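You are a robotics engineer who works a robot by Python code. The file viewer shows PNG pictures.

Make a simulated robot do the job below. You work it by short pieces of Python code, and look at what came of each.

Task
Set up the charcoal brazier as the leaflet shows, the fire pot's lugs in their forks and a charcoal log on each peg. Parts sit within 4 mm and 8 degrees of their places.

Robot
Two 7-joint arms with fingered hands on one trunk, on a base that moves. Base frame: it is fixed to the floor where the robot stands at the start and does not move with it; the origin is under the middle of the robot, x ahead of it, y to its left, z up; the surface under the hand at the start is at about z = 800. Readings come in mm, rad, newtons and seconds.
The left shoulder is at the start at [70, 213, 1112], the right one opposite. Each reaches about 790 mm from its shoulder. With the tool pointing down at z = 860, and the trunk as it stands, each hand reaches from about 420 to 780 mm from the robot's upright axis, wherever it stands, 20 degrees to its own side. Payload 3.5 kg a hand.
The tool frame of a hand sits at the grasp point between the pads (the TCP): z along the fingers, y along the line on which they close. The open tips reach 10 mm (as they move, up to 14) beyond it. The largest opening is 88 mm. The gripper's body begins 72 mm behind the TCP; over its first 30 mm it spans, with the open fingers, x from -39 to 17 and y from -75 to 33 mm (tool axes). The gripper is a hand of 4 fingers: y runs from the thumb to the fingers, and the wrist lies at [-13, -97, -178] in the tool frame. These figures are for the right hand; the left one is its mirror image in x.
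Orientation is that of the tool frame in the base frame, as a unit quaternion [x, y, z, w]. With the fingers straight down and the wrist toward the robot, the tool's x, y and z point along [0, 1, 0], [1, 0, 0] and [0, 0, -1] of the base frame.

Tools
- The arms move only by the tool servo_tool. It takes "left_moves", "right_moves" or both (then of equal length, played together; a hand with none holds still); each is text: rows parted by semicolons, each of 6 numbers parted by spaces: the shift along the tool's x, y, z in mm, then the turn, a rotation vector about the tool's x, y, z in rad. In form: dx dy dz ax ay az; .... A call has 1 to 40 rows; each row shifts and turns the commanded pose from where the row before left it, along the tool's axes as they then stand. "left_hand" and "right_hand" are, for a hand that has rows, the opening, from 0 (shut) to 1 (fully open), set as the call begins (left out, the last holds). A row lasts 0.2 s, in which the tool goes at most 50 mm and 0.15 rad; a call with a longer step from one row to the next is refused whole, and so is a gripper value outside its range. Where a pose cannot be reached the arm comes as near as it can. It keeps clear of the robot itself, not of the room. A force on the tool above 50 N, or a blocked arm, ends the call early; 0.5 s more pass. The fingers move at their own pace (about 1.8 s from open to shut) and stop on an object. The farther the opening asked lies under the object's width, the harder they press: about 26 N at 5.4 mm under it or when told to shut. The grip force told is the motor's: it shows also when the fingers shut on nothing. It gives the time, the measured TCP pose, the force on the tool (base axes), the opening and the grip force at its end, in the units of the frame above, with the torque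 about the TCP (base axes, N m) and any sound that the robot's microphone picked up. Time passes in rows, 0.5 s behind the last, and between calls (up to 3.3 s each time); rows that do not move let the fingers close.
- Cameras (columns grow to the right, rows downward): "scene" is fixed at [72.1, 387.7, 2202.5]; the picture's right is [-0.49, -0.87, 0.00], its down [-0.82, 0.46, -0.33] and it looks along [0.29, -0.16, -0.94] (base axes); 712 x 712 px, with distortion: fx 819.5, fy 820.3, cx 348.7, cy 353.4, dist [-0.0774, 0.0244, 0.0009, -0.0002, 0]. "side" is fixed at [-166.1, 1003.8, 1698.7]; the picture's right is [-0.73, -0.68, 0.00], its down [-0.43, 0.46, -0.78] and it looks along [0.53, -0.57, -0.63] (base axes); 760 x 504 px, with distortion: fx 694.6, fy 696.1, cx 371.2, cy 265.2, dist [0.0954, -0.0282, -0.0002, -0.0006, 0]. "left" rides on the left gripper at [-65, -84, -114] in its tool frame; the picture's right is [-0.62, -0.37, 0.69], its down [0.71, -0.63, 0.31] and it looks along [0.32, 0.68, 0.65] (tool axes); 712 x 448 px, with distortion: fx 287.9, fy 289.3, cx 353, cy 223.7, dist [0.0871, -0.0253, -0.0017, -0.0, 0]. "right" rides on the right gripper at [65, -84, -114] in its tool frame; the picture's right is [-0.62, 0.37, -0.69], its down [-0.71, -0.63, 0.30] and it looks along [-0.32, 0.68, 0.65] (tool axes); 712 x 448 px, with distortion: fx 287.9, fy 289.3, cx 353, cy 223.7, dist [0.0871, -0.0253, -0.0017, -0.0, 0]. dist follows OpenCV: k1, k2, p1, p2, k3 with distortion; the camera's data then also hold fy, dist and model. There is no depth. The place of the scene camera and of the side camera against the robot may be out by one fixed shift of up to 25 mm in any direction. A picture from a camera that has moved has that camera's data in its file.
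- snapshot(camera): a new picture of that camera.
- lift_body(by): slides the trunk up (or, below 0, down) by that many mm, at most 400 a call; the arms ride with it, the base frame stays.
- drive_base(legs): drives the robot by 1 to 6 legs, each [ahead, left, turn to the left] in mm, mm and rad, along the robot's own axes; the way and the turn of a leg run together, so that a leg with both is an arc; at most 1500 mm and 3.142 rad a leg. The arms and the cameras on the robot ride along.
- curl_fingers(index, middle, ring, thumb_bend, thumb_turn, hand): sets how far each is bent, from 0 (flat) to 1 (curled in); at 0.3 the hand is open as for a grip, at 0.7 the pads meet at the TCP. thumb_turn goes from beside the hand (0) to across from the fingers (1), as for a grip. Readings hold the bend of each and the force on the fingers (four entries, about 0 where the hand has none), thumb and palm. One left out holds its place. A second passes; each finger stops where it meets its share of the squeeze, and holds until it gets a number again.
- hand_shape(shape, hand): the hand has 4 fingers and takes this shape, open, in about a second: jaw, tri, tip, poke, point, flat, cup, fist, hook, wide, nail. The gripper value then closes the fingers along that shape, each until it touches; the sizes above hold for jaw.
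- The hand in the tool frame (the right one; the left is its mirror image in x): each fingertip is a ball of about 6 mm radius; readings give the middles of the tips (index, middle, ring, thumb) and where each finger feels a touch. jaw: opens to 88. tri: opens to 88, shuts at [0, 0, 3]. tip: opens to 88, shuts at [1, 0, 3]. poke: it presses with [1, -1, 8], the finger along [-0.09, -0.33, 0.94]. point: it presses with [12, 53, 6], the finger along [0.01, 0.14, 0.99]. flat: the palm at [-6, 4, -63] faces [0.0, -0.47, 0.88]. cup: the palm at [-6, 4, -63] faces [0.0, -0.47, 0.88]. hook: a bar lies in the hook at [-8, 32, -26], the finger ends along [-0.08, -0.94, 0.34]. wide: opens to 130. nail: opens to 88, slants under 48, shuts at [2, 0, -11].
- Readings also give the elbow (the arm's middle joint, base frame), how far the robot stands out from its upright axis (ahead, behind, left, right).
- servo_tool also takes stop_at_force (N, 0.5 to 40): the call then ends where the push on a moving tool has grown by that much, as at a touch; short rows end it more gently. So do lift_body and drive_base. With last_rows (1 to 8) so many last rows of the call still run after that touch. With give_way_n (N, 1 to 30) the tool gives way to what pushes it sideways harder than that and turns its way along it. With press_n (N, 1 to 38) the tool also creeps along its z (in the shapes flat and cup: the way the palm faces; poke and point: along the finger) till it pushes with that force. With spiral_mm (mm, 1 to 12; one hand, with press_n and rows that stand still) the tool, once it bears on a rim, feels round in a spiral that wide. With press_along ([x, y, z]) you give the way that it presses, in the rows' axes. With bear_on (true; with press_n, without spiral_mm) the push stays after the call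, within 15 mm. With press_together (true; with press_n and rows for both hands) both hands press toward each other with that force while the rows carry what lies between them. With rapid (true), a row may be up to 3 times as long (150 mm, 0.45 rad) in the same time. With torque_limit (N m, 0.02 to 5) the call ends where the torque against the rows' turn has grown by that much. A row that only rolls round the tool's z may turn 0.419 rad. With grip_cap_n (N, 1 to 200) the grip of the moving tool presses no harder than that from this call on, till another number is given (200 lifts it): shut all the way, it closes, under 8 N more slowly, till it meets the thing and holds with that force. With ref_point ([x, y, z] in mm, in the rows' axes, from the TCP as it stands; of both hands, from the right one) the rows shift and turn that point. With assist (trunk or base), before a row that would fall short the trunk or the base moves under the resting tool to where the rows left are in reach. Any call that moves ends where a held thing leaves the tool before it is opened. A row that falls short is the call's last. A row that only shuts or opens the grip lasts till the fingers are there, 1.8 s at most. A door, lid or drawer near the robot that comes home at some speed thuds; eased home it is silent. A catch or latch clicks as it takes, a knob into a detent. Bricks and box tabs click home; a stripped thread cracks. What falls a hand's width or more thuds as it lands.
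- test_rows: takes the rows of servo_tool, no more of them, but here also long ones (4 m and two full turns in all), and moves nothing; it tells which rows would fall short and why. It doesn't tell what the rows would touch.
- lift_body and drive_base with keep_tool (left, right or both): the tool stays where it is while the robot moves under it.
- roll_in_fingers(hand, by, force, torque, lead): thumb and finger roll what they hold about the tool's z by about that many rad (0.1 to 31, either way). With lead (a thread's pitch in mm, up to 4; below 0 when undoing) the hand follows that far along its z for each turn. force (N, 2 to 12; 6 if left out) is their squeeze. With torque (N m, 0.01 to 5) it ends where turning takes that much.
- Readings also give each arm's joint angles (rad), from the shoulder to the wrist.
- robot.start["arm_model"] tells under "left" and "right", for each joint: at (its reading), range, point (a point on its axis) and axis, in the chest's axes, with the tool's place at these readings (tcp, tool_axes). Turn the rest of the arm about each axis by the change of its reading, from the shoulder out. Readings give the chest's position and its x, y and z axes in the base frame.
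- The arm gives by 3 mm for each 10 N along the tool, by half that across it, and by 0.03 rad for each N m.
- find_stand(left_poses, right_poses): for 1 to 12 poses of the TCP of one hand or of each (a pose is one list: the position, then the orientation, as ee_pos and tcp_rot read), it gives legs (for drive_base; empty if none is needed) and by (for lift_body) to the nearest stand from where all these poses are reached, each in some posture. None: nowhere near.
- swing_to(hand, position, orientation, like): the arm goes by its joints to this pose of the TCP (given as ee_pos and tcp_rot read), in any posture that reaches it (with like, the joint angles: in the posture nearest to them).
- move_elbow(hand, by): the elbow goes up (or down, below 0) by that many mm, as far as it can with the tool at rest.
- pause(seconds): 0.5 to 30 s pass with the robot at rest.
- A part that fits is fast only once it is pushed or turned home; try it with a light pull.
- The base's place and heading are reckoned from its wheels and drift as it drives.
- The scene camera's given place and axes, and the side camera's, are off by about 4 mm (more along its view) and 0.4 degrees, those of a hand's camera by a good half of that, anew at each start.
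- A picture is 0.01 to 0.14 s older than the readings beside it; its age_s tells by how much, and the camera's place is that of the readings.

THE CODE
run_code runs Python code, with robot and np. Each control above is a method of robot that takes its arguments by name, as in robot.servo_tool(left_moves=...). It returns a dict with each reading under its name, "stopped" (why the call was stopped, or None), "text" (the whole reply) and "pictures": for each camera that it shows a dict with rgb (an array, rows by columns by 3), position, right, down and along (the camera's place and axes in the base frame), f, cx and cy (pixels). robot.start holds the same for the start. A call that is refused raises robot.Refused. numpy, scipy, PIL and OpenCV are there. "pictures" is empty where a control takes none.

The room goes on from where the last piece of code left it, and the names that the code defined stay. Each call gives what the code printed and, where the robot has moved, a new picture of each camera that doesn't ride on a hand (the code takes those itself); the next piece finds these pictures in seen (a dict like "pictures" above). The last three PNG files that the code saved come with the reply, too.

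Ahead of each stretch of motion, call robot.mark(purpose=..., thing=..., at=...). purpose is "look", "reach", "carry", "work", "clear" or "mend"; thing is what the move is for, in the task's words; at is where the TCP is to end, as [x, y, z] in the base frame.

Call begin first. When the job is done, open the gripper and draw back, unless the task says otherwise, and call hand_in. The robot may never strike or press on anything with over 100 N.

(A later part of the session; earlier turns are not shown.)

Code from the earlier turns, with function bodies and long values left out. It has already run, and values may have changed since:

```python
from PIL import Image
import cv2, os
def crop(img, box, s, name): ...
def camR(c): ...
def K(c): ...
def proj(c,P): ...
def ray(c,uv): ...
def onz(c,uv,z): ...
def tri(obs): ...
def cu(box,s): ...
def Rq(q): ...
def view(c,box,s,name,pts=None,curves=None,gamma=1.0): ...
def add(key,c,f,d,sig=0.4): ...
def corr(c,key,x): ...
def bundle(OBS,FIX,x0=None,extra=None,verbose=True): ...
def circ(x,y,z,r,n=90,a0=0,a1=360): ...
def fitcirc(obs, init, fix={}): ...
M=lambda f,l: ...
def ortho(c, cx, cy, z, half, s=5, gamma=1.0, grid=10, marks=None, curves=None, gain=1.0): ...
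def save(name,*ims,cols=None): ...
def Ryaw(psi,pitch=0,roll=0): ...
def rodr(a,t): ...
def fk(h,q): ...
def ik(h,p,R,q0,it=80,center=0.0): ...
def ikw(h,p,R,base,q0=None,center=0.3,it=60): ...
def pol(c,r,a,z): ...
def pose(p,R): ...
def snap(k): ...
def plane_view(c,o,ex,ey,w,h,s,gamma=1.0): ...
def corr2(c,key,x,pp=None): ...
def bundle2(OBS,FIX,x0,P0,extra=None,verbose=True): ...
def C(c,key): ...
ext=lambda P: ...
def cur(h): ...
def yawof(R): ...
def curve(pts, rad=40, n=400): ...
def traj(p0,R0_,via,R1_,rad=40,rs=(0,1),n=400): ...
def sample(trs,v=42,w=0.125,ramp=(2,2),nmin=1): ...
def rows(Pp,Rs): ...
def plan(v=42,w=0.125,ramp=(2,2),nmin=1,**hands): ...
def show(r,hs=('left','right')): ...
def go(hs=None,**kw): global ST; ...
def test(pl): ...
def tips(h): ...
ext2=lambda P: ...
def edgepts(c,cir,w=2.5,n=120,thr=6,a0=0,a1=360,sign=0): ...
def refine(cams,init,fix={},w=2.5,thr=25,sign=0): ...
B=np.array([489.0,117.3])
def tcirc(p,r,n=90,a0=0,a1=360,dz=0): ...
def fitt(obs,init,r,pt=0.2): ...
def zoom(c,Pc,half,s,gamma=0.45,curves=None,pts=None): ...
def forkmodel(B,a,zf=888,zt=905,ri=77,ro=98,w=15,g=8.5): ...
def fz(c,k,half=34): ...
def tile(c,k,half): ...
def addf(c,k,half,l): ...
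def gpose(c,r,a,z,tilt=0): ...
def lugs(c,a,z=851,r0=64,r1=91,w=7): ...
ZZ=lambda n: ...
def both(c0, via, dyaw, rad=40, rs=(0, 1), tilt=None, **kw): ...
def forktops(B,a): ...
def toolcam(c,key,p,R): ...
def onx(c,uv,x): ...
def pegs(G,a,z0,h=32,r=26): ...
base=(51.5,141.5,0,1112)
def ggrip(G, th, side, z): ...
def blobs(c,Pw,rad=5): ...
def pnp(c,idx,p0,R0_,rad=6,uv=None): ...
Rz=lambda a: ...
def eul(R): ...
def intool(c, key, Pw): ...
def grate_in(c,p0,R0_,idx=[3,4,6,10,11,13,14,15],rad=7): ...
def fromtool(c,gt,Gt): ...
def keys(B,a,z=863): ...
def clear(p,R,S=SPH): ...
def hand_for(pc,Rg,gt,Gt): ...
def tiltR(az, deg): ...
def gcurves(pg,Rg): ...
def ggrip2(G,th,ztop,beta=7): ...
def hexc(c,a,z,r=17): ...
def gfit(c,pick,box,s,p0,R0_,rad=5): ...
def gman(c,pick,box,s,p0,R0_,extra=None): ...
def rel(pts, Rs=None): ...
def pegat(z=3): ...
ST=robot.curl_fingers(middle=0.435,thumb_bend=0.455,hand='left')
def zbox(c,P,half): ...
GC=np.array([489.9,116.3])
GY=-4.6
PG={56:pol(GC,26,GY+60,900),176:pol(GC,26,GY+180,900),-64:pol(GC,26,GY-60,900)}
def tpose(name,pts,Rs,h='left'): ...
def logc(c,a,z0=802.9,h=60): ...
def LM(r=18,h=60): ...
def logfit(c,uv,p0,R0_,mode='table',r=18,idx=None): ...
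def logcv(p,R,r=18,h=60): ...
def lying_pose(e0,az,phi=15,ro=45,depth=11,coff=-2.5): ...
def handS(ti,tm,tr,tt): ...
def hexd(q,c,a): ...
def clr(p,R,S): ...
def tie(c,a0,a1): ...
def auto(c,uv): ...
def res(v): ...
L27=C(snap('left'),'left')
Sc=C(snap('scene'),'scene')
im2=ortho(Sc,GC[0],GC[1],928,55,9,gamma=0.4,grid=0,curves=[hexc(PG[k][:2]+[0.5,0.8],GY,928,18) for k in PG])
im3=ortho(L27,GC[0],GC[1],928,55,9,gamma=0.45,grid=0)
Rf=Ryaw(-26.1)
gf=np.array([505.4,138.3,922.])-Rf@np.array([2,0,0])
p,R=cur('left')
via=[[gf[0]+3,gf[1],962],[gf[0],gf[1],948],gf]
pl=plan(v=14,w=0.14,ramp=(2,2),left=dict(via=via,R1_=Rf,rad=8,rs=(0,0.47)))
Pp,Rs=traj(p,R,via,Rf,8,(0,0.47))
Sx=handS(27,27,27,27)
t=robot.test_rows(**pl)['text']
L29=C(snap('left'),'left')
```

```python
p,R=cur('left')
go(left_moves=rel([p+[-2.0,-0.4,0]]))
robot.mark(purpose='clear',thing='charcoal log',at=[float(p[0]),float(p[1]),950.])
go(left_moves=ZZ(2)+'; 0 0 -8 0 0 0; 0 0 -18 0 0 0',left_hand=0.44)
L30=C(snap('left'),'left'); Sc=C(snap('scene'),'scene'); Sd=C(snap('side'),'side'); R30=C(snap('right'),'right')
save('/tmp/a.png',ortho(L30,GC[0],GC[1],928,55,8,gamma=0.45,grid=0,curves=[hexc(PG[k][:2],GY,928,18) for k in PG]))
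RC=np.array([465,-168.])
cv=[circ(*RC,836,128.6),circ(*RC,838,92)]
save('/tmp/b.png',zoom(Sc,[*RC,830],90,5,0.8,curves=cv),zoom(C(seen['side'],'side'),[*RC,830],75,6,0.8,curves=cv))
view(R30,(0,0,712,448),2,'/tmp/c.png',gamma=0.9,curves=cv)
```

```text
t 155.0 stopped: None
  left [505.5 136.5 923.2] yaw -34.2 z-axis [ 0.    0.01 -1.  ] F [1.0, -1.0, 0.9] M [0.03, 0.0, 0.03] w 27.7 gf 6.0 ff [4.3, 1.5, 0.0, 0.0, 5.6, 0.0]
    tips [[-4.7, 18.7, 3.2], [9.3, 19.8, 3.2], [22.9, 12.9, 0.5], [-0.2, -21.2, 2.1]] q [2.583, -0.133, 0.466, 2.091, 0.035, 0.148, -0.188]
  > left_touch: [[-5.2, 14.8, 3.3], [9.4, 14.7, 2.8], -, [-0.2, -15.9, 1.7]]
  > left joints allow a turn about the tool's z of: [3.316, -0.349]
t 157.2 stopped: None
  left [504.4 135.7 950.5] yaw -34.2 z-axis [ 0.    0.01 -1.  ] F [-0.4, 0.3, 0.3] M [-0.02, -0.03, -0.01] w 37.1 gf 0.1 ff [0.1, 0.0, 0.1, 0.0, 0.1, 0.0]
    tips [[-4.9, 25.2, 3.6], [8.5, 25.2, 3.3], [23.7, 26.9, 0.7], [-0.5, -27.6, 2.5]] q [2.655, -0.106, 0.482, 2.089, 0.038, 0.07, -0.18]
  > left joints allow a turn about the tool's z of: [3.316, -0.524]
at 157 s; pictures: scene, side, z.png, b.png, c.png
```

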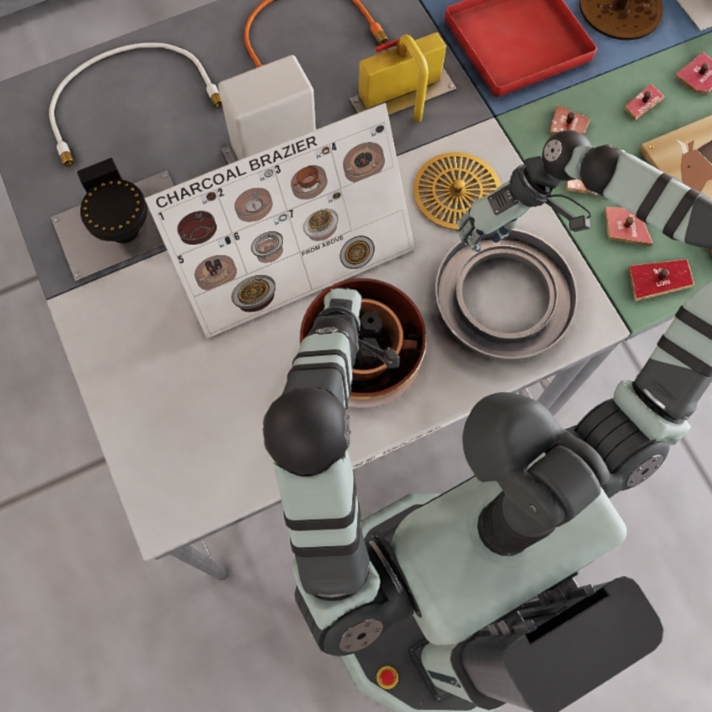

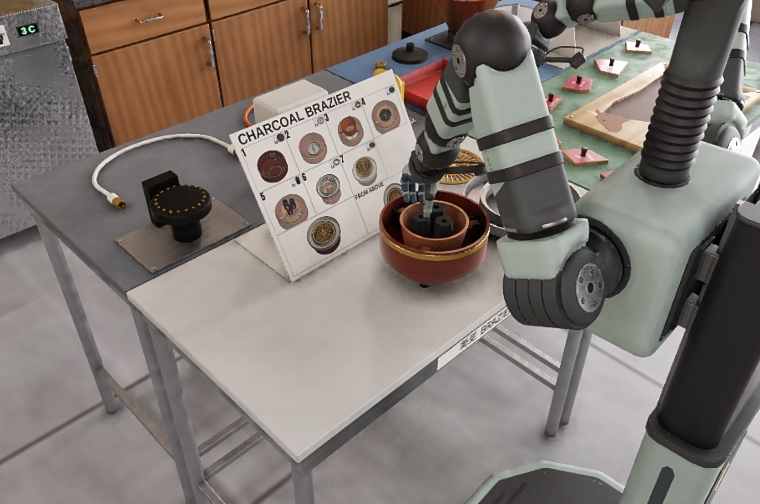

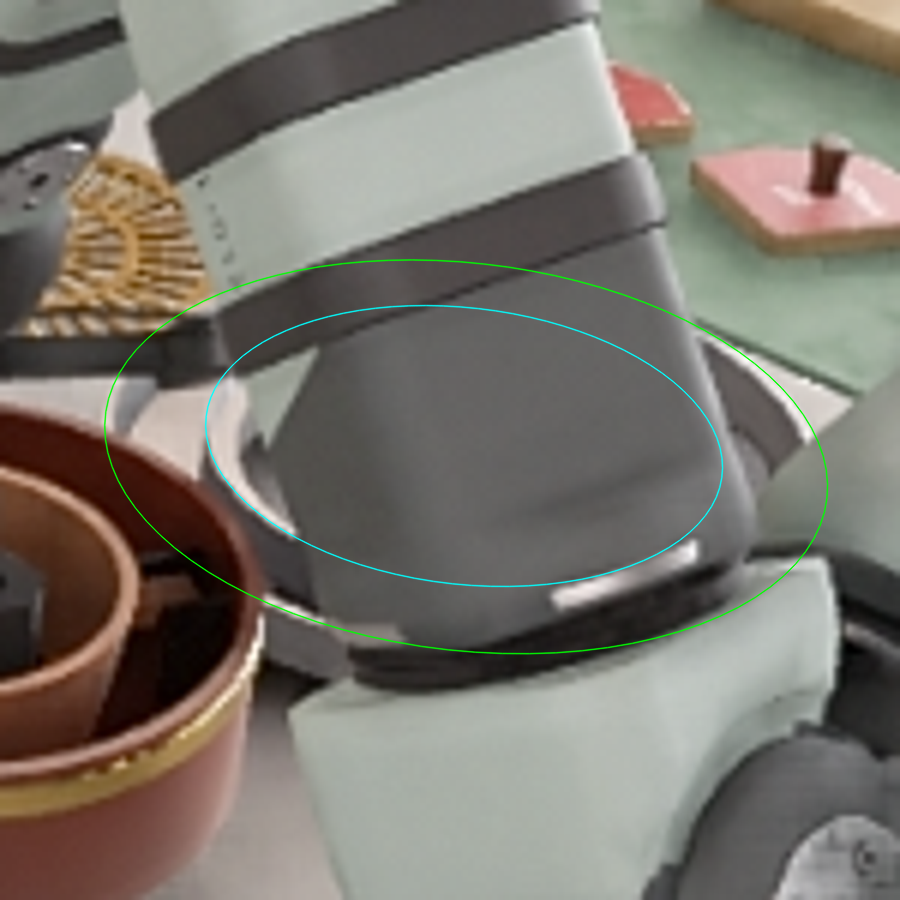

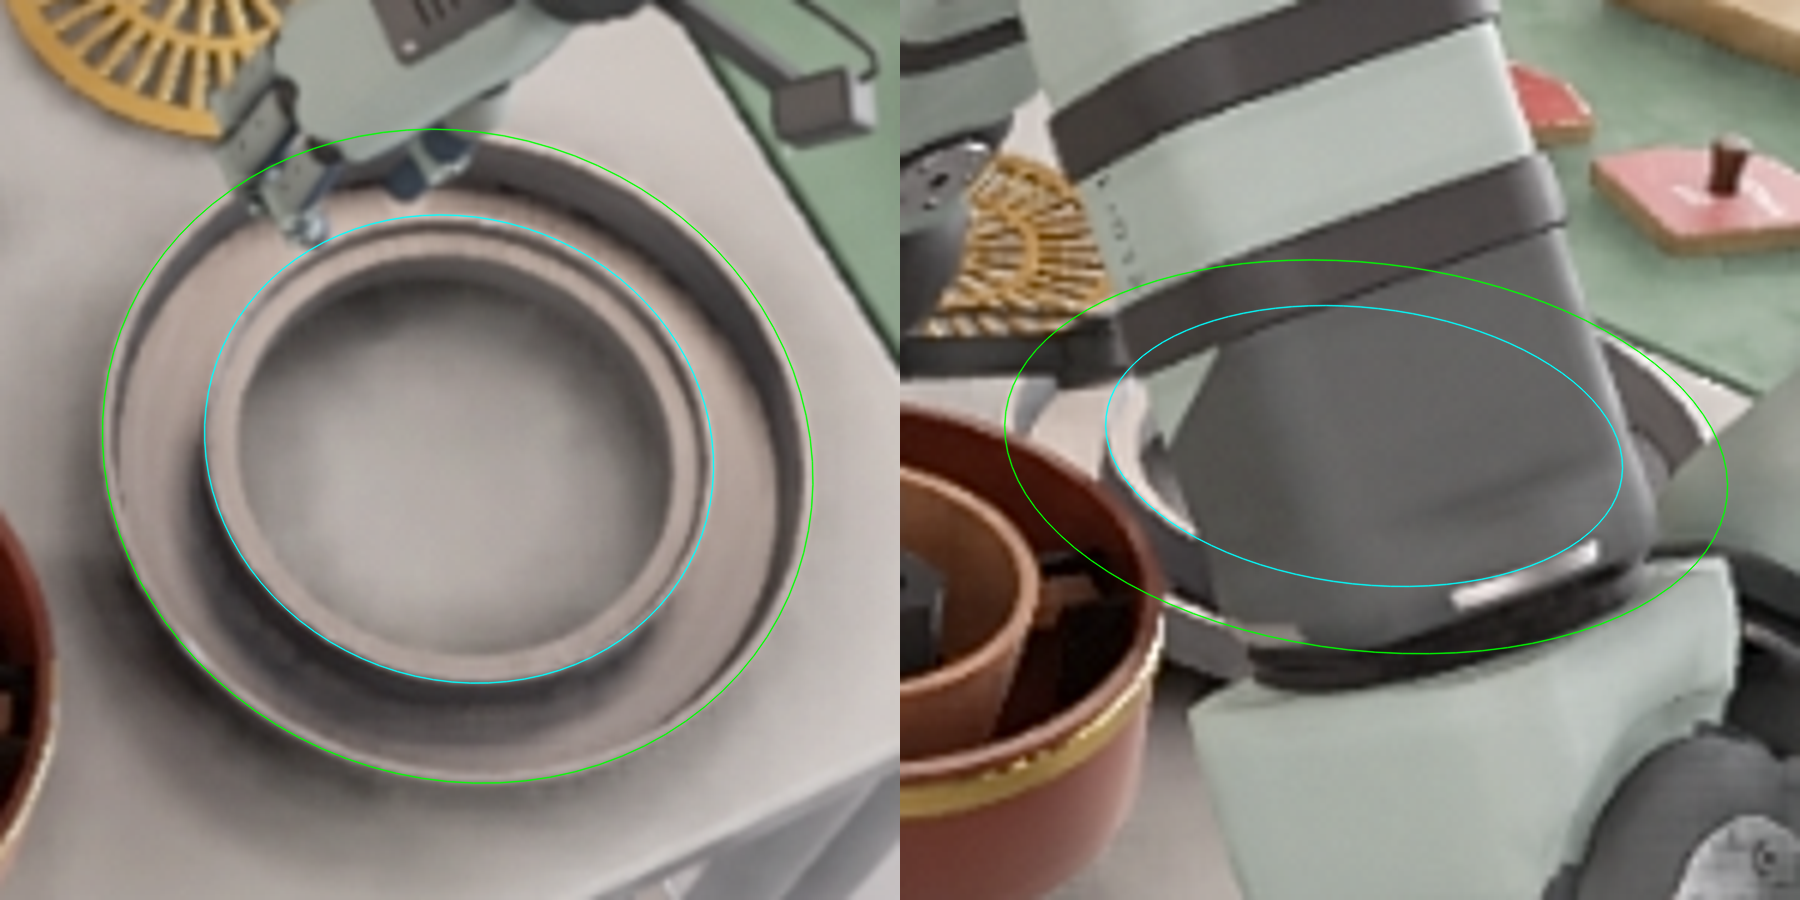

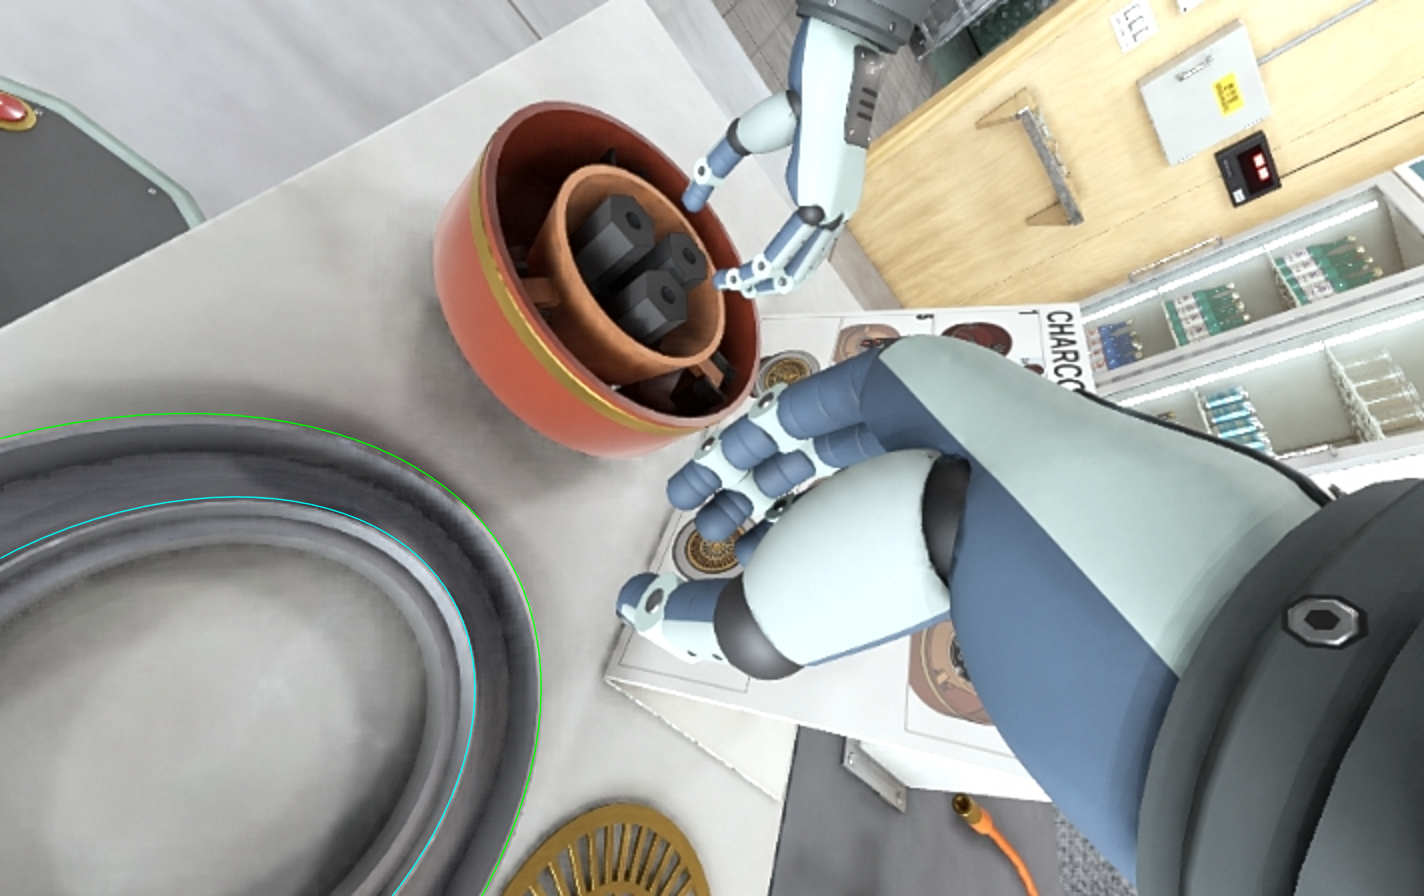

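View /tmp/a.png

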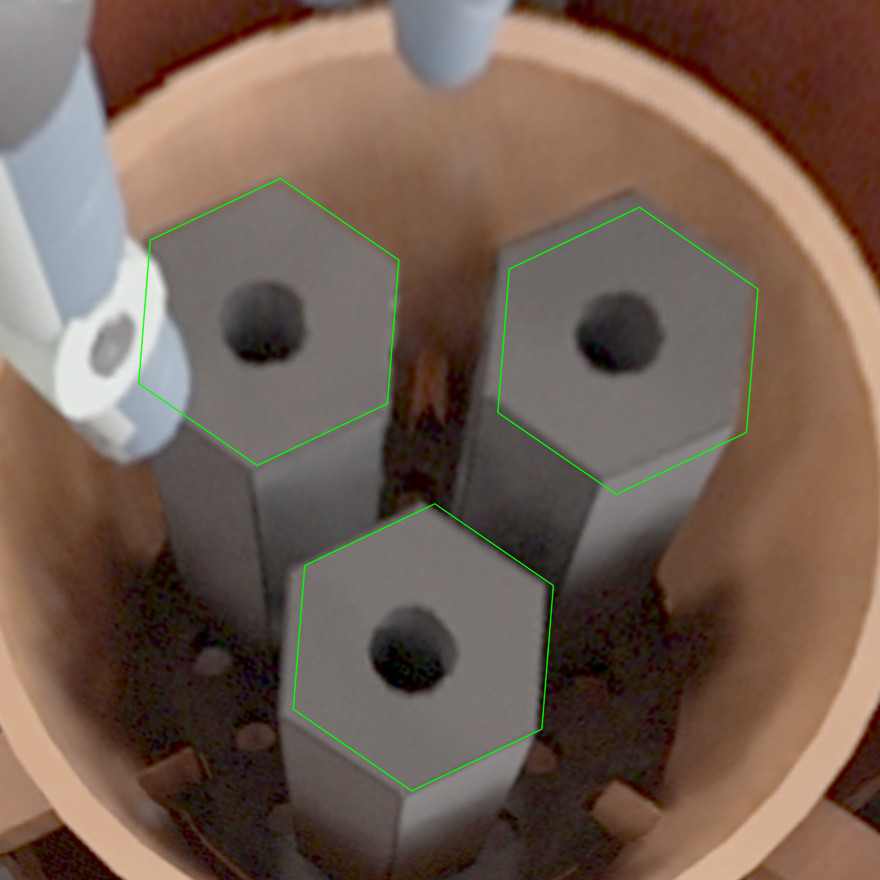

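```python
print('outer',refine([(Sc,60,330),(R30,20,130)],[*RC,836,128.6]))
def unroll(c,cen,az,r0,r1,z,s=8,w=25,gamma=0.8):
    rr=np.linspace(r0,r1,int((r1-r0)*s)); aa=np.linspace(az-w,az+w,300)
    A,Rr=np.meshgrid(np.radians(aa),rr); P=np.stack([cen[0]+Rr*np.cos(A),cen[1]+Rr*np.sin(A),np.full(A.shape,z)],-1)
    uv=proj(c,P.reshape(-1,3)).reshape(*A.shape,2).astype(np.float32)
    im=cv2.remap((255*(c['rgb']/255.)**gamma).astype(np.uint8),uv[...,0],uv[...,1],cv2.INTER_CUBIC)
    for r in range(int(np.ceil(r0/5)*5),int(r1),5):
        y=int((r-r0)*s); cv2.line(im,(0,y),(8,y),(0,255,0),1); cv2.putText(im,str(r),(10,y+4),0,0.4,(0,255,0),1)
    return im
save('/tmp/a.png',unroll(R30,RC,95,55,145,836),unroll(R30,RC,40,55,145,836),unroll(Sc,RC,-55,55,145,836),unroll(Sc,RC,125,55,145,836),unroll(Sc,RC,-145,55,145,836),unroll(L27,RC,130,55,145,836))
print(R30['position'],Sc['position'],L27['position'])
view(L27,(230,60,560,240),5,'/tmp/b.png',gamma=1.0)
```

```text
outer (array([ 464.97, -166.68,  834.3 ,  126.94]), np.float64(0.58), [119, 93])
[ 421.22 -182.77 1142.25] [  78.62  375.42 2183.04] [ 532.9   213.83 1108.13]
at 157 s; pictures: a.png, b.png
```

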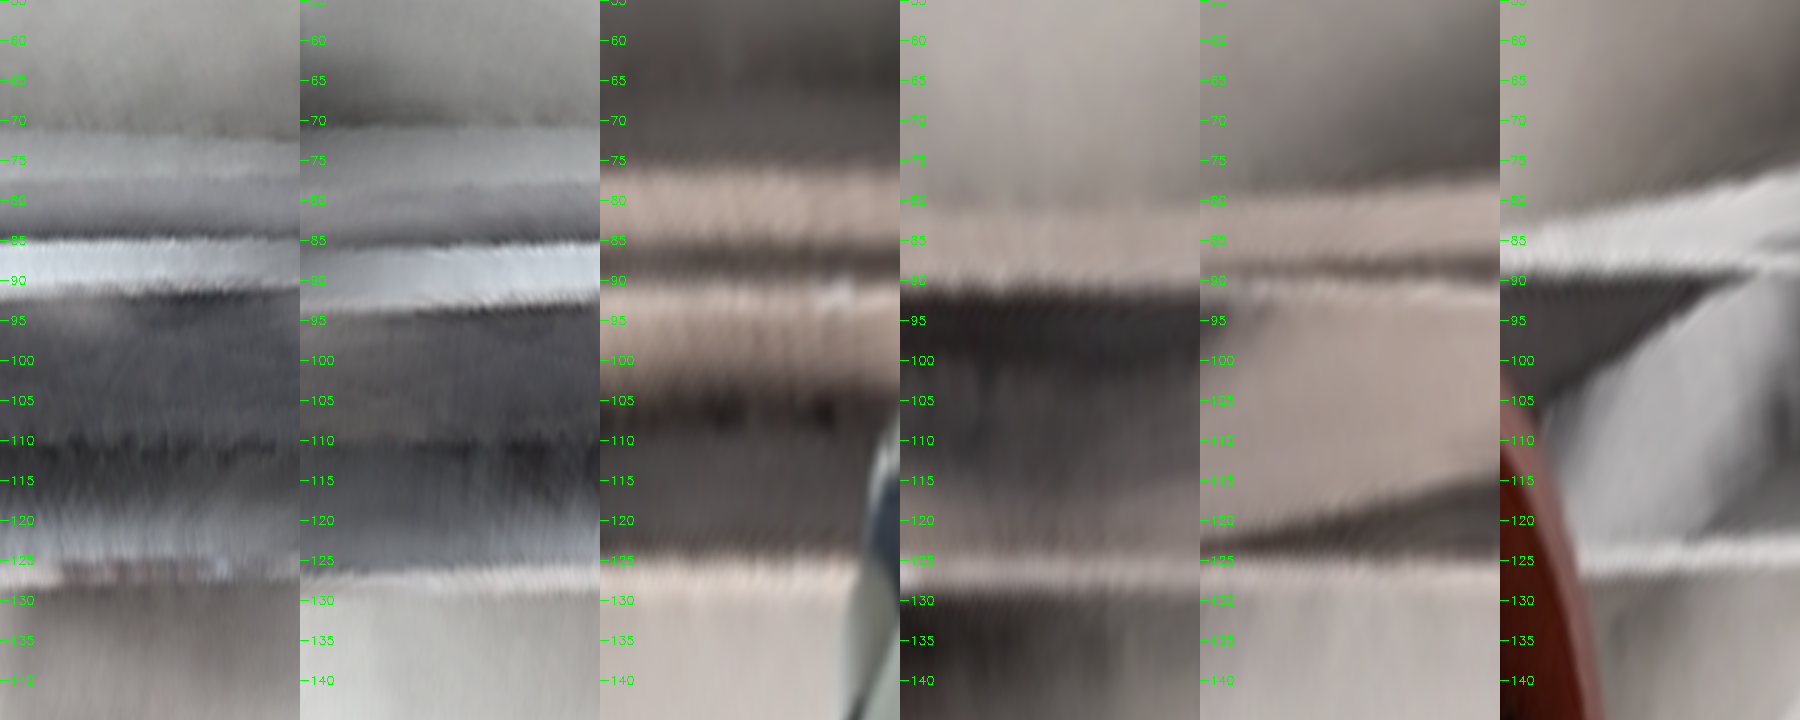

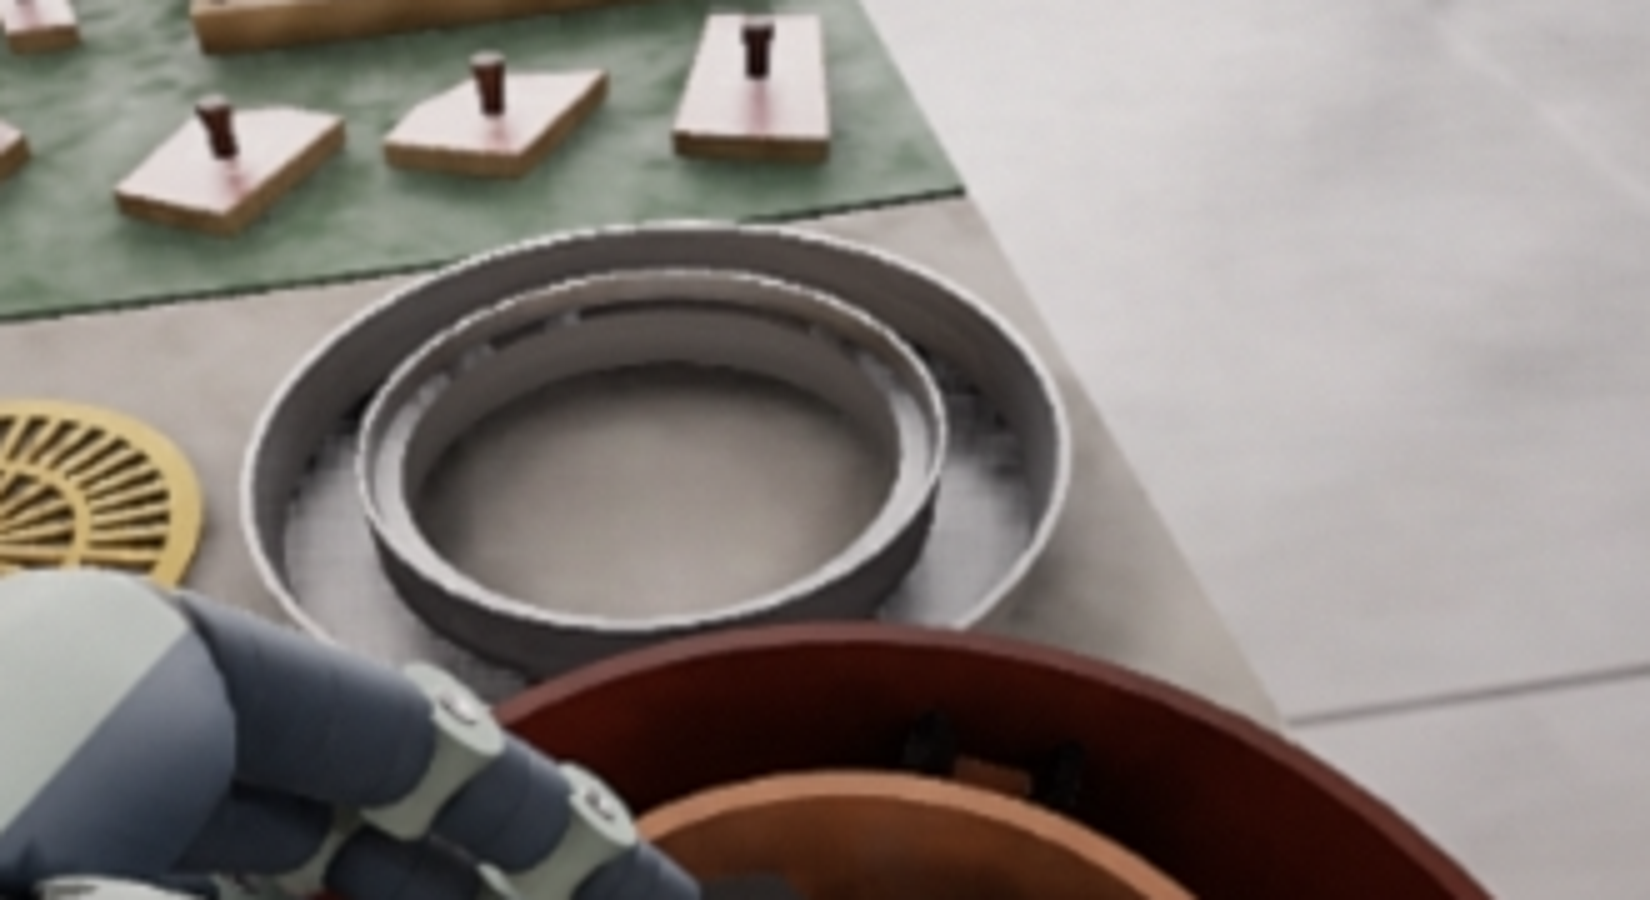

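```python
RC=np.array([465.,-167.2])
def body(h):
    S=handS(15,15,15,15)[:-4].tolist()+[[0,-36,-58,14],[5,-38,-75,18],[11,-50,-100,29],[12,-62,-122,30],[13,-80,-148,30],[13,-97,-178,38],[-65,-84,-114,10],[-70,-94,-124,17],[-40,-85,-140,10]]
    S=np.array(S,float)
    if h=='right': S[:,0]*=-1
    return S
def bowlgap(h,p,R):
    S=body(h); W=S[:,:3]@R.T+p; dr=np.hypot(*(W[:,:2]-B).T)-106; dz=W[:,2]-917
    return (np.where((dr>0)&(dz>0),np.hypot(dr,dz),np.maximum(dr,dz))-S[:,3]).min()
for r,z in((126,826),(85.5,826)):
    for a in(90,100,110,120):
        pl_,Rl_=gpose(RC,r,a,z); pr_,Rr_=gpose(RC,r,a+180,z)
        ql=ikw('left',pl_,Rl_,base,ST['left_joint angles']); qr=ikw('right',pr_,Rr_,base,ST['right_joint angles'])
        print('pick',r,a,'gap %.0f'%bowlgap('left',pl_,Rl_),'L',ql[0].round(2),round(ql[1],1),round(ql[2],2),'R',qr[0].round(2),round(qr[1],1),round(qr[2],2))
    for a in(90,100,110,120):
        pl_,Rl_=gpose(B,r,a,z+115); pr_,Rr_=gpose(B,r,a+180,z+115)
        ql=ikw('left',pl_,Rl_,base,ST['left_joint angles']); qr=ikw('right',pr_,Rr_,base,ST['right_joint angles'])
        print('put ',r,a,'L',ql[0].round(2),round(ql[1],1),round(ql[2],2),'R',qr[0].round(2),round(qr[1],1),round(qr[2],2))
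```

```text
pick 126 90 gap -19 L [ 1.78 -0.13  1.04  1.43  0.38 -0.22 -1.39] 0.0 0.28 R [ 2.25  0.95 -0.03  1.37  0.09 -1.1  -2.35] 0.0 0.65
pick 126 100 gap -14 L [ 1.76 -0.1   1.12  1.58  0.49  0.02 -1.24] 0.0 0.3 R [ 2.09  0.85  0.04  1.21  0.02 -1.24 -2.41] 0.0 0.59
pick 126 110 gap 3 L [ 1.71 -0.11  1.22  1.67  0.64  0.23 -1.06] 0.0 0.29 R [ 1.96  0.76  0.09  1.04 -0.04 -1.37 -2.47] 0.0 0.54
pick 126 120 gap 29 L [ 1.62 -0.16  1.35  1.7   0.86  0.44 -0.86] 0.0 0.24 R [ 1.84  0.67  0.13  0.87 -0.13 -1.5  -2.5 ] 0.0 0.5
put  126 90 L [ 2.49  0.26  0.15  1.92 -0.42 -0.57 -1.37] 0.0 0.48 R [ 2.44  0.64  0.44  1.92  0.15 -0.67 -1.69] 0.0 0.53
put  126 100 L [ 2.57  0.32  0.18  2.09 -0.3  -0.4  -1.3 ] 0.0 0.39 R [ 2.35  0.55  0.45  1.75  0.09 -0.85 -1.8 ] 0.0 0.61
put  126 110 L [ 2.63  0.41  0.27  2.25 -0.13 -0.21 -1.19] 0.0 0.27 R [ 2.27  0.45  0.47  1.56  0.05 -1.03 -1.9 ] 0.0 0.7
put  126 120 L [ 2.62  0.52  0.44  2.38  0.11 -0.02 -1.02] 0.0 0.13 R [ 2.18  0.35  0.47  1.37 -0.   -1.2  -1.99] 0.0 0.75
pick 85.5 90 gap 14 L [ 1.7  -0.24  1.13  1.25  0.49 -0.24 -1.45] 0.0 0.16 R [ 2.3   0.92 -0.01  1.52  0.1  -0.98 -2.3 ] 0.0 0.67
pick 85.5 100 gap 18 L [ 1.67 -0.21  1.22  1.38  0.6  -0.01 -1.31] 0.0 0.2 R [ 2.18  0.83  0.03  1.39  0.04 -1.11 -2.38] 0.0 0.62
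pick 85.5 110 gap 28 L [ 1.62 -0.21  1.31  1.45  0.72  0.2  -1.16] 0.0 0.19 R [ 2.08  0.74  0.05  1.28 -0.01 -1.23 -2.46] 0.0 0.55
pick 85.5 120 gap 45 L [ 1.54 -0.25  1.41  1.48  0.88  0.4  -1.  ] 0.0 0.15 R [ 2.    0.64  0.05  1.16 -0.1  -1.33 -2.5 ] 0.0 0.5
put  85.5 90 L [ 2.47  0.19  0.23  1.9  -0.42 -0.52 -1.29] 0.0 0.5 R [ 2.39  0.57  0.52  1.93  0.13 -0.6  -1.6 ] 0.0 0.58
put  85.5 100 L [ 2.53  0.24  0.28  2.04 -0.29 -0.35 -1.2 ] 0.0 0.44 R [ 2.33  0.5   0.53  1.78  0.09 -0.78 -1.72] 0.0 0.64
put  85.5 110 L [ 2.56  0.3   0.36  2.17 -0.14 -0.18 -1.08] 0.0 0.34 R [ 2.27  0.42  0.53  1.63  0.05 -0.94 -1.83] 0.0 0.7
put  85.5 120 L [ 2.57  0.36  0.5   2.28  0.06 -0.02 -0.91] 0.0 0.24 R [ 2.21  0.33  0.53  1.48  0.01 -1.1  -1.93] 0.0 0.73
at 157 s; pictures: none, as the robot has not moved
```

```python
AZ=117
gL,RL_=gpose(RC,126.2,AZ,827); gR,RR_=gpose(RC,126.2,AZ+180,827)
gL=gL-2*RL_[:,0]; gR=gR+2*RR_[:,0]
hL=gL+[0,0,36]; hR=gR+[0,0,36]
robot.mark(purpose='reach',thing='steel ring',at=[float(x) for x in gL])
p,R=cur('left'); pr,Rr=cur('right')
vl=[p+[-15,-25,10],[hL[0]+3,hL[1]+8,958],hL]; vr=[[hR[0]-3,hR[1]+20,950],hR]
pl=plan(v=38,ramp=(2,3),left=dict(via=vl,R1_=RL_,rad=30,rs=(0,0.75)),right=dict(via=vr,R1_=RR_,rad=40))
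Pp,Rs=traj(p,R,vl,RL_,30,(0,0.75)); Pr,Rrs=traj(pr,Rr,vr,RR_,40)
print('left gap to bowl',min(bowlgap('left',a,b) for a,b in zip(Pp[20::5],Rs.as_matrix()[20::5])))
SL,SR=body('left'),body('right')
gap=min((np.linalg.norm((SL[:,:3]@b.T+a)[:,None]-(SR[:,:3]@d.T+c)[None],axis=2)-SL[:,3][:,None]-SR[:,3][None]).min() for a,b,c,d in zip(Pp[::5],Rs.as_matrix()[::5],Pr[::5],Rrs.as_matrix()[::5])); print('hands gap',gap)
full={k:pl[k]+'; 0 0 36 0 0 0' for k in pl}
t=robot.test_rows(**full)['text']; print(len(pl['left_moves'].split(';')),t)
```

```text
left gap to bowl 27.68437352305932
hands gap 148.54967149475397
11 every row is in reach
left fingertips at the last pose, as now bent (base frame): [[412.0, -80.0, 823.0], [425.0, -73.0, 824.0], [438.0, -68.0, 827.0], [393.0, -31.0, 824.0]]
right fingertips at the last pose, as now bent (base frame): [[508.0, -267.0, 825.0], [521.0, -260.0, 824.0], [533.0, -253.0, 828.0], [529.0, -296.0, 825.0]]
at 157 s; pictures: scene, side
```

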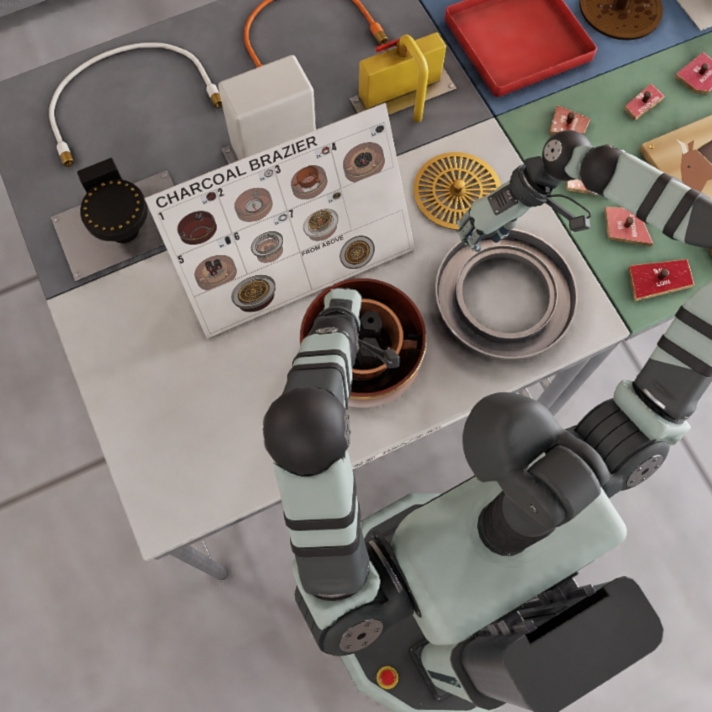

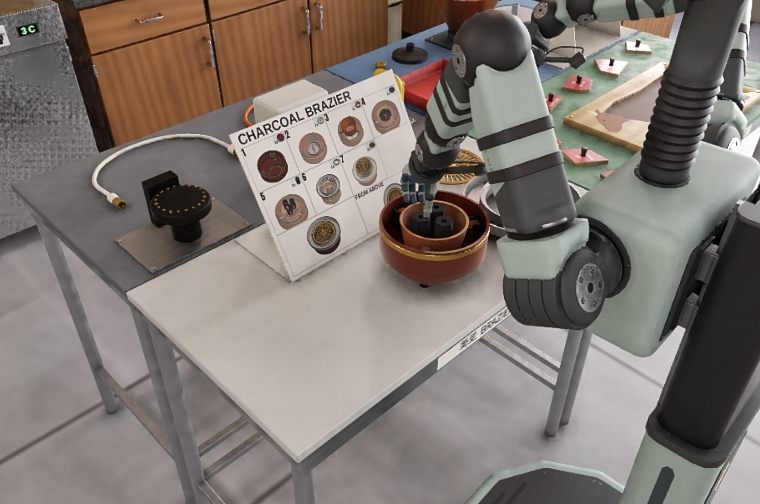

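```python
go(**pl,left_hand=0.2,right_hand=0.2,grip_cap_n=18)
L31=C(snap('left'),'left'); R31=C(snap('right'),'right')
cv=[circ(*RC,835,128),circ(*RC,835,124.4),circ(*RC,837,91.5)]
view(L31,(0,0,712,448),2,'/tmp/a.png',gamma=0.8,curves=cv)
view(R31,(0,0,712,448),2,'/tmp/b.png',gamma=0.9,curves=cv)
```

```text
t 159.9 stopped: None
  left [406.4 -57.2 862.3] yaw -63.0 z-axis [ 0.   -0.01 -1.  ] F [0.1, 0.8, 0.4] M [-0.02, -0.03, -0.01] w 17.0 gf 0.0 ff [0.1, 0.0, 0.1, 0.0, 0.0, 0.1]
    tips [[-5.3, 14.1, 3.8], [9.2, 15.3, 2.5], [22.3, 14.5, -0.7], [-0.6, -14.4, 2.0]] q [2.087, -0.271, 1.04, 1.792, 0.449, 0.199, -0.581]
  right [ 519.2 -279.9  862.5] yaw 116.8 z-axis [ 0.    0.01 -1.  ] F [0.1, -0.6, 0.5] M [0.02, 0.03, 0.02] w 17.5 gf 0.0 ff [0.0, 0.1, 0.1, 0.1, 0.1, 0.0]
    tips [[5.7, 13.3, 2.6], [-9.6, 14.4, 2.8], [-22.7, 14.9, -0.2], [0.5, -15.9, 2.1]] q [2.033, 0.695, 0.035, 1.026, -0.113, -1.475, -2.466]
  > left joints allow a turn about the tool's z of: [1.222, -0.175]
  > right joints allow a turn about the tool's z of: [6.283, -1.571]
at 160 s; pictures: scene, side, a.png, b.png
```

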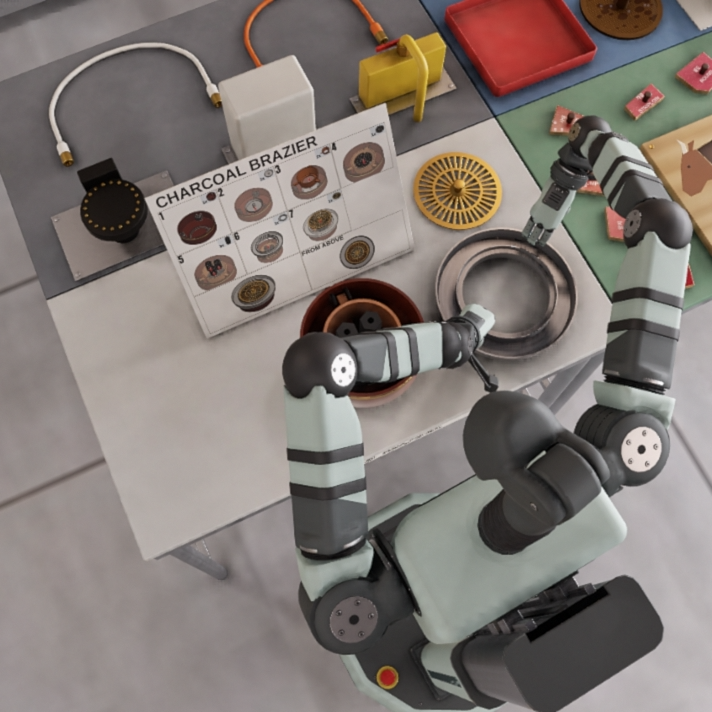

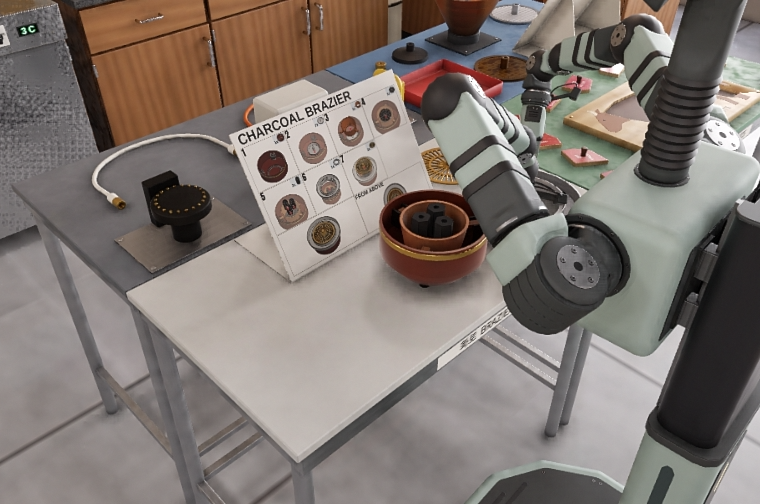

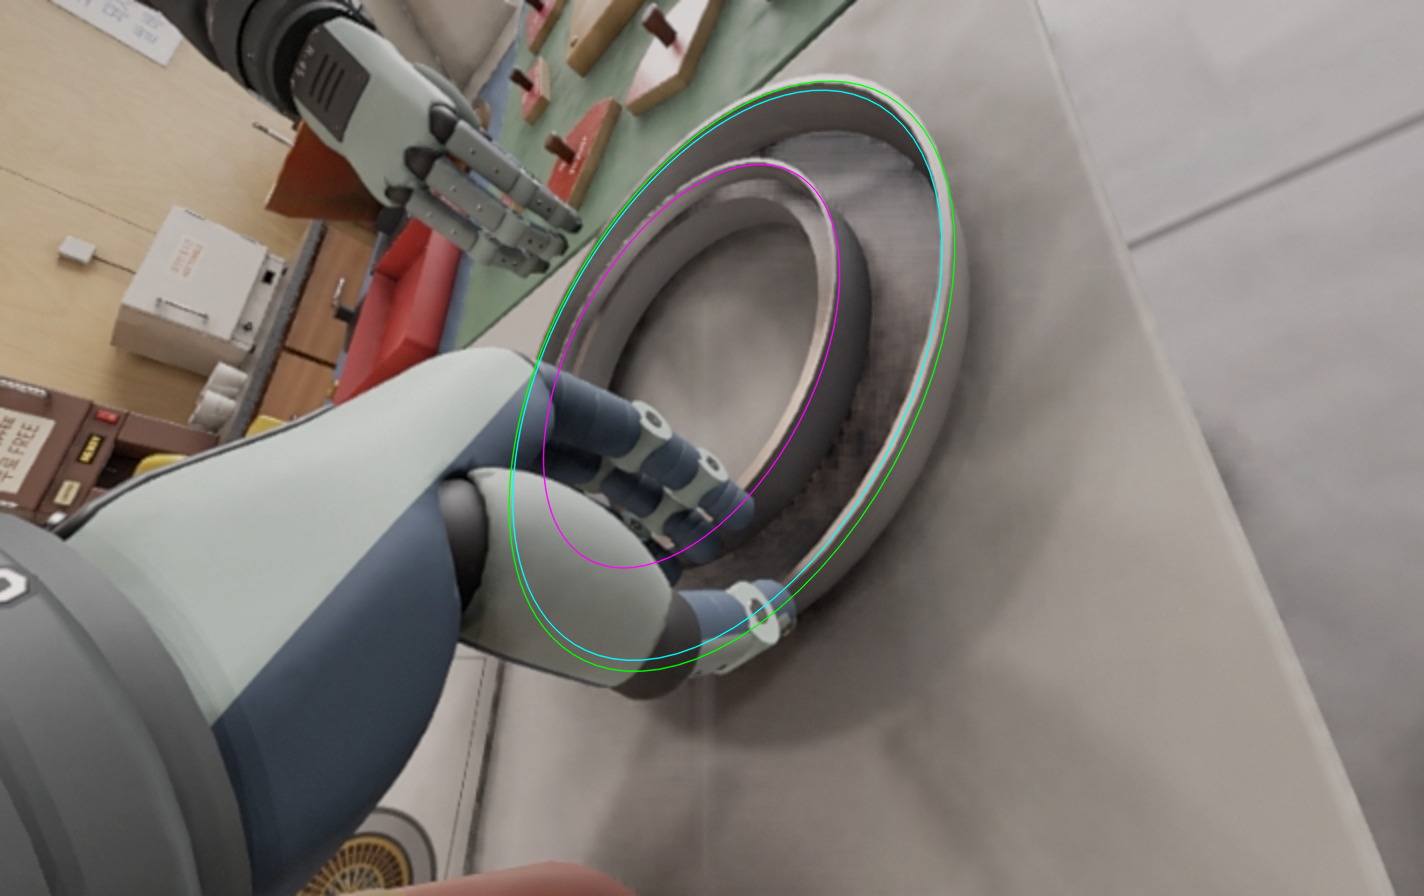

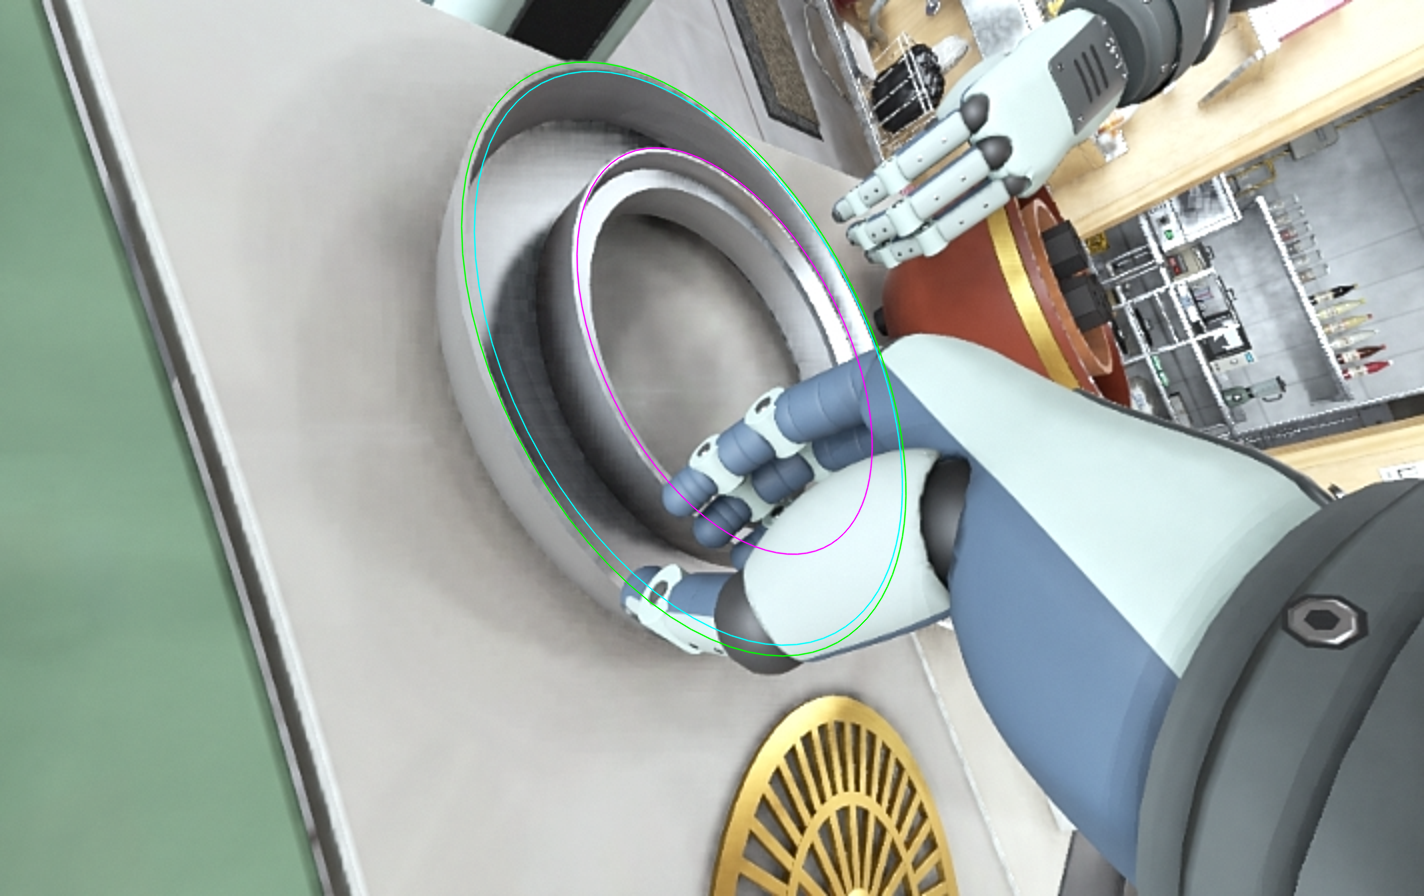

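```python
view(L31,(300,25,500,325),4,'/tmp/a.png',gamma=0.9); view(R31,(210,20,410,320),4,'/tmp/b.png',gamma=1.2)
save('/tmp/c.png',np.array(Image.open('/tmp/a.png')),np.array(Image.open('/tmp/b.png')))
import os; os.remove('/tmp/a.png'); os.remove('/tmp/b.png')
```

```text
at 160 s; pictures: c.png
```

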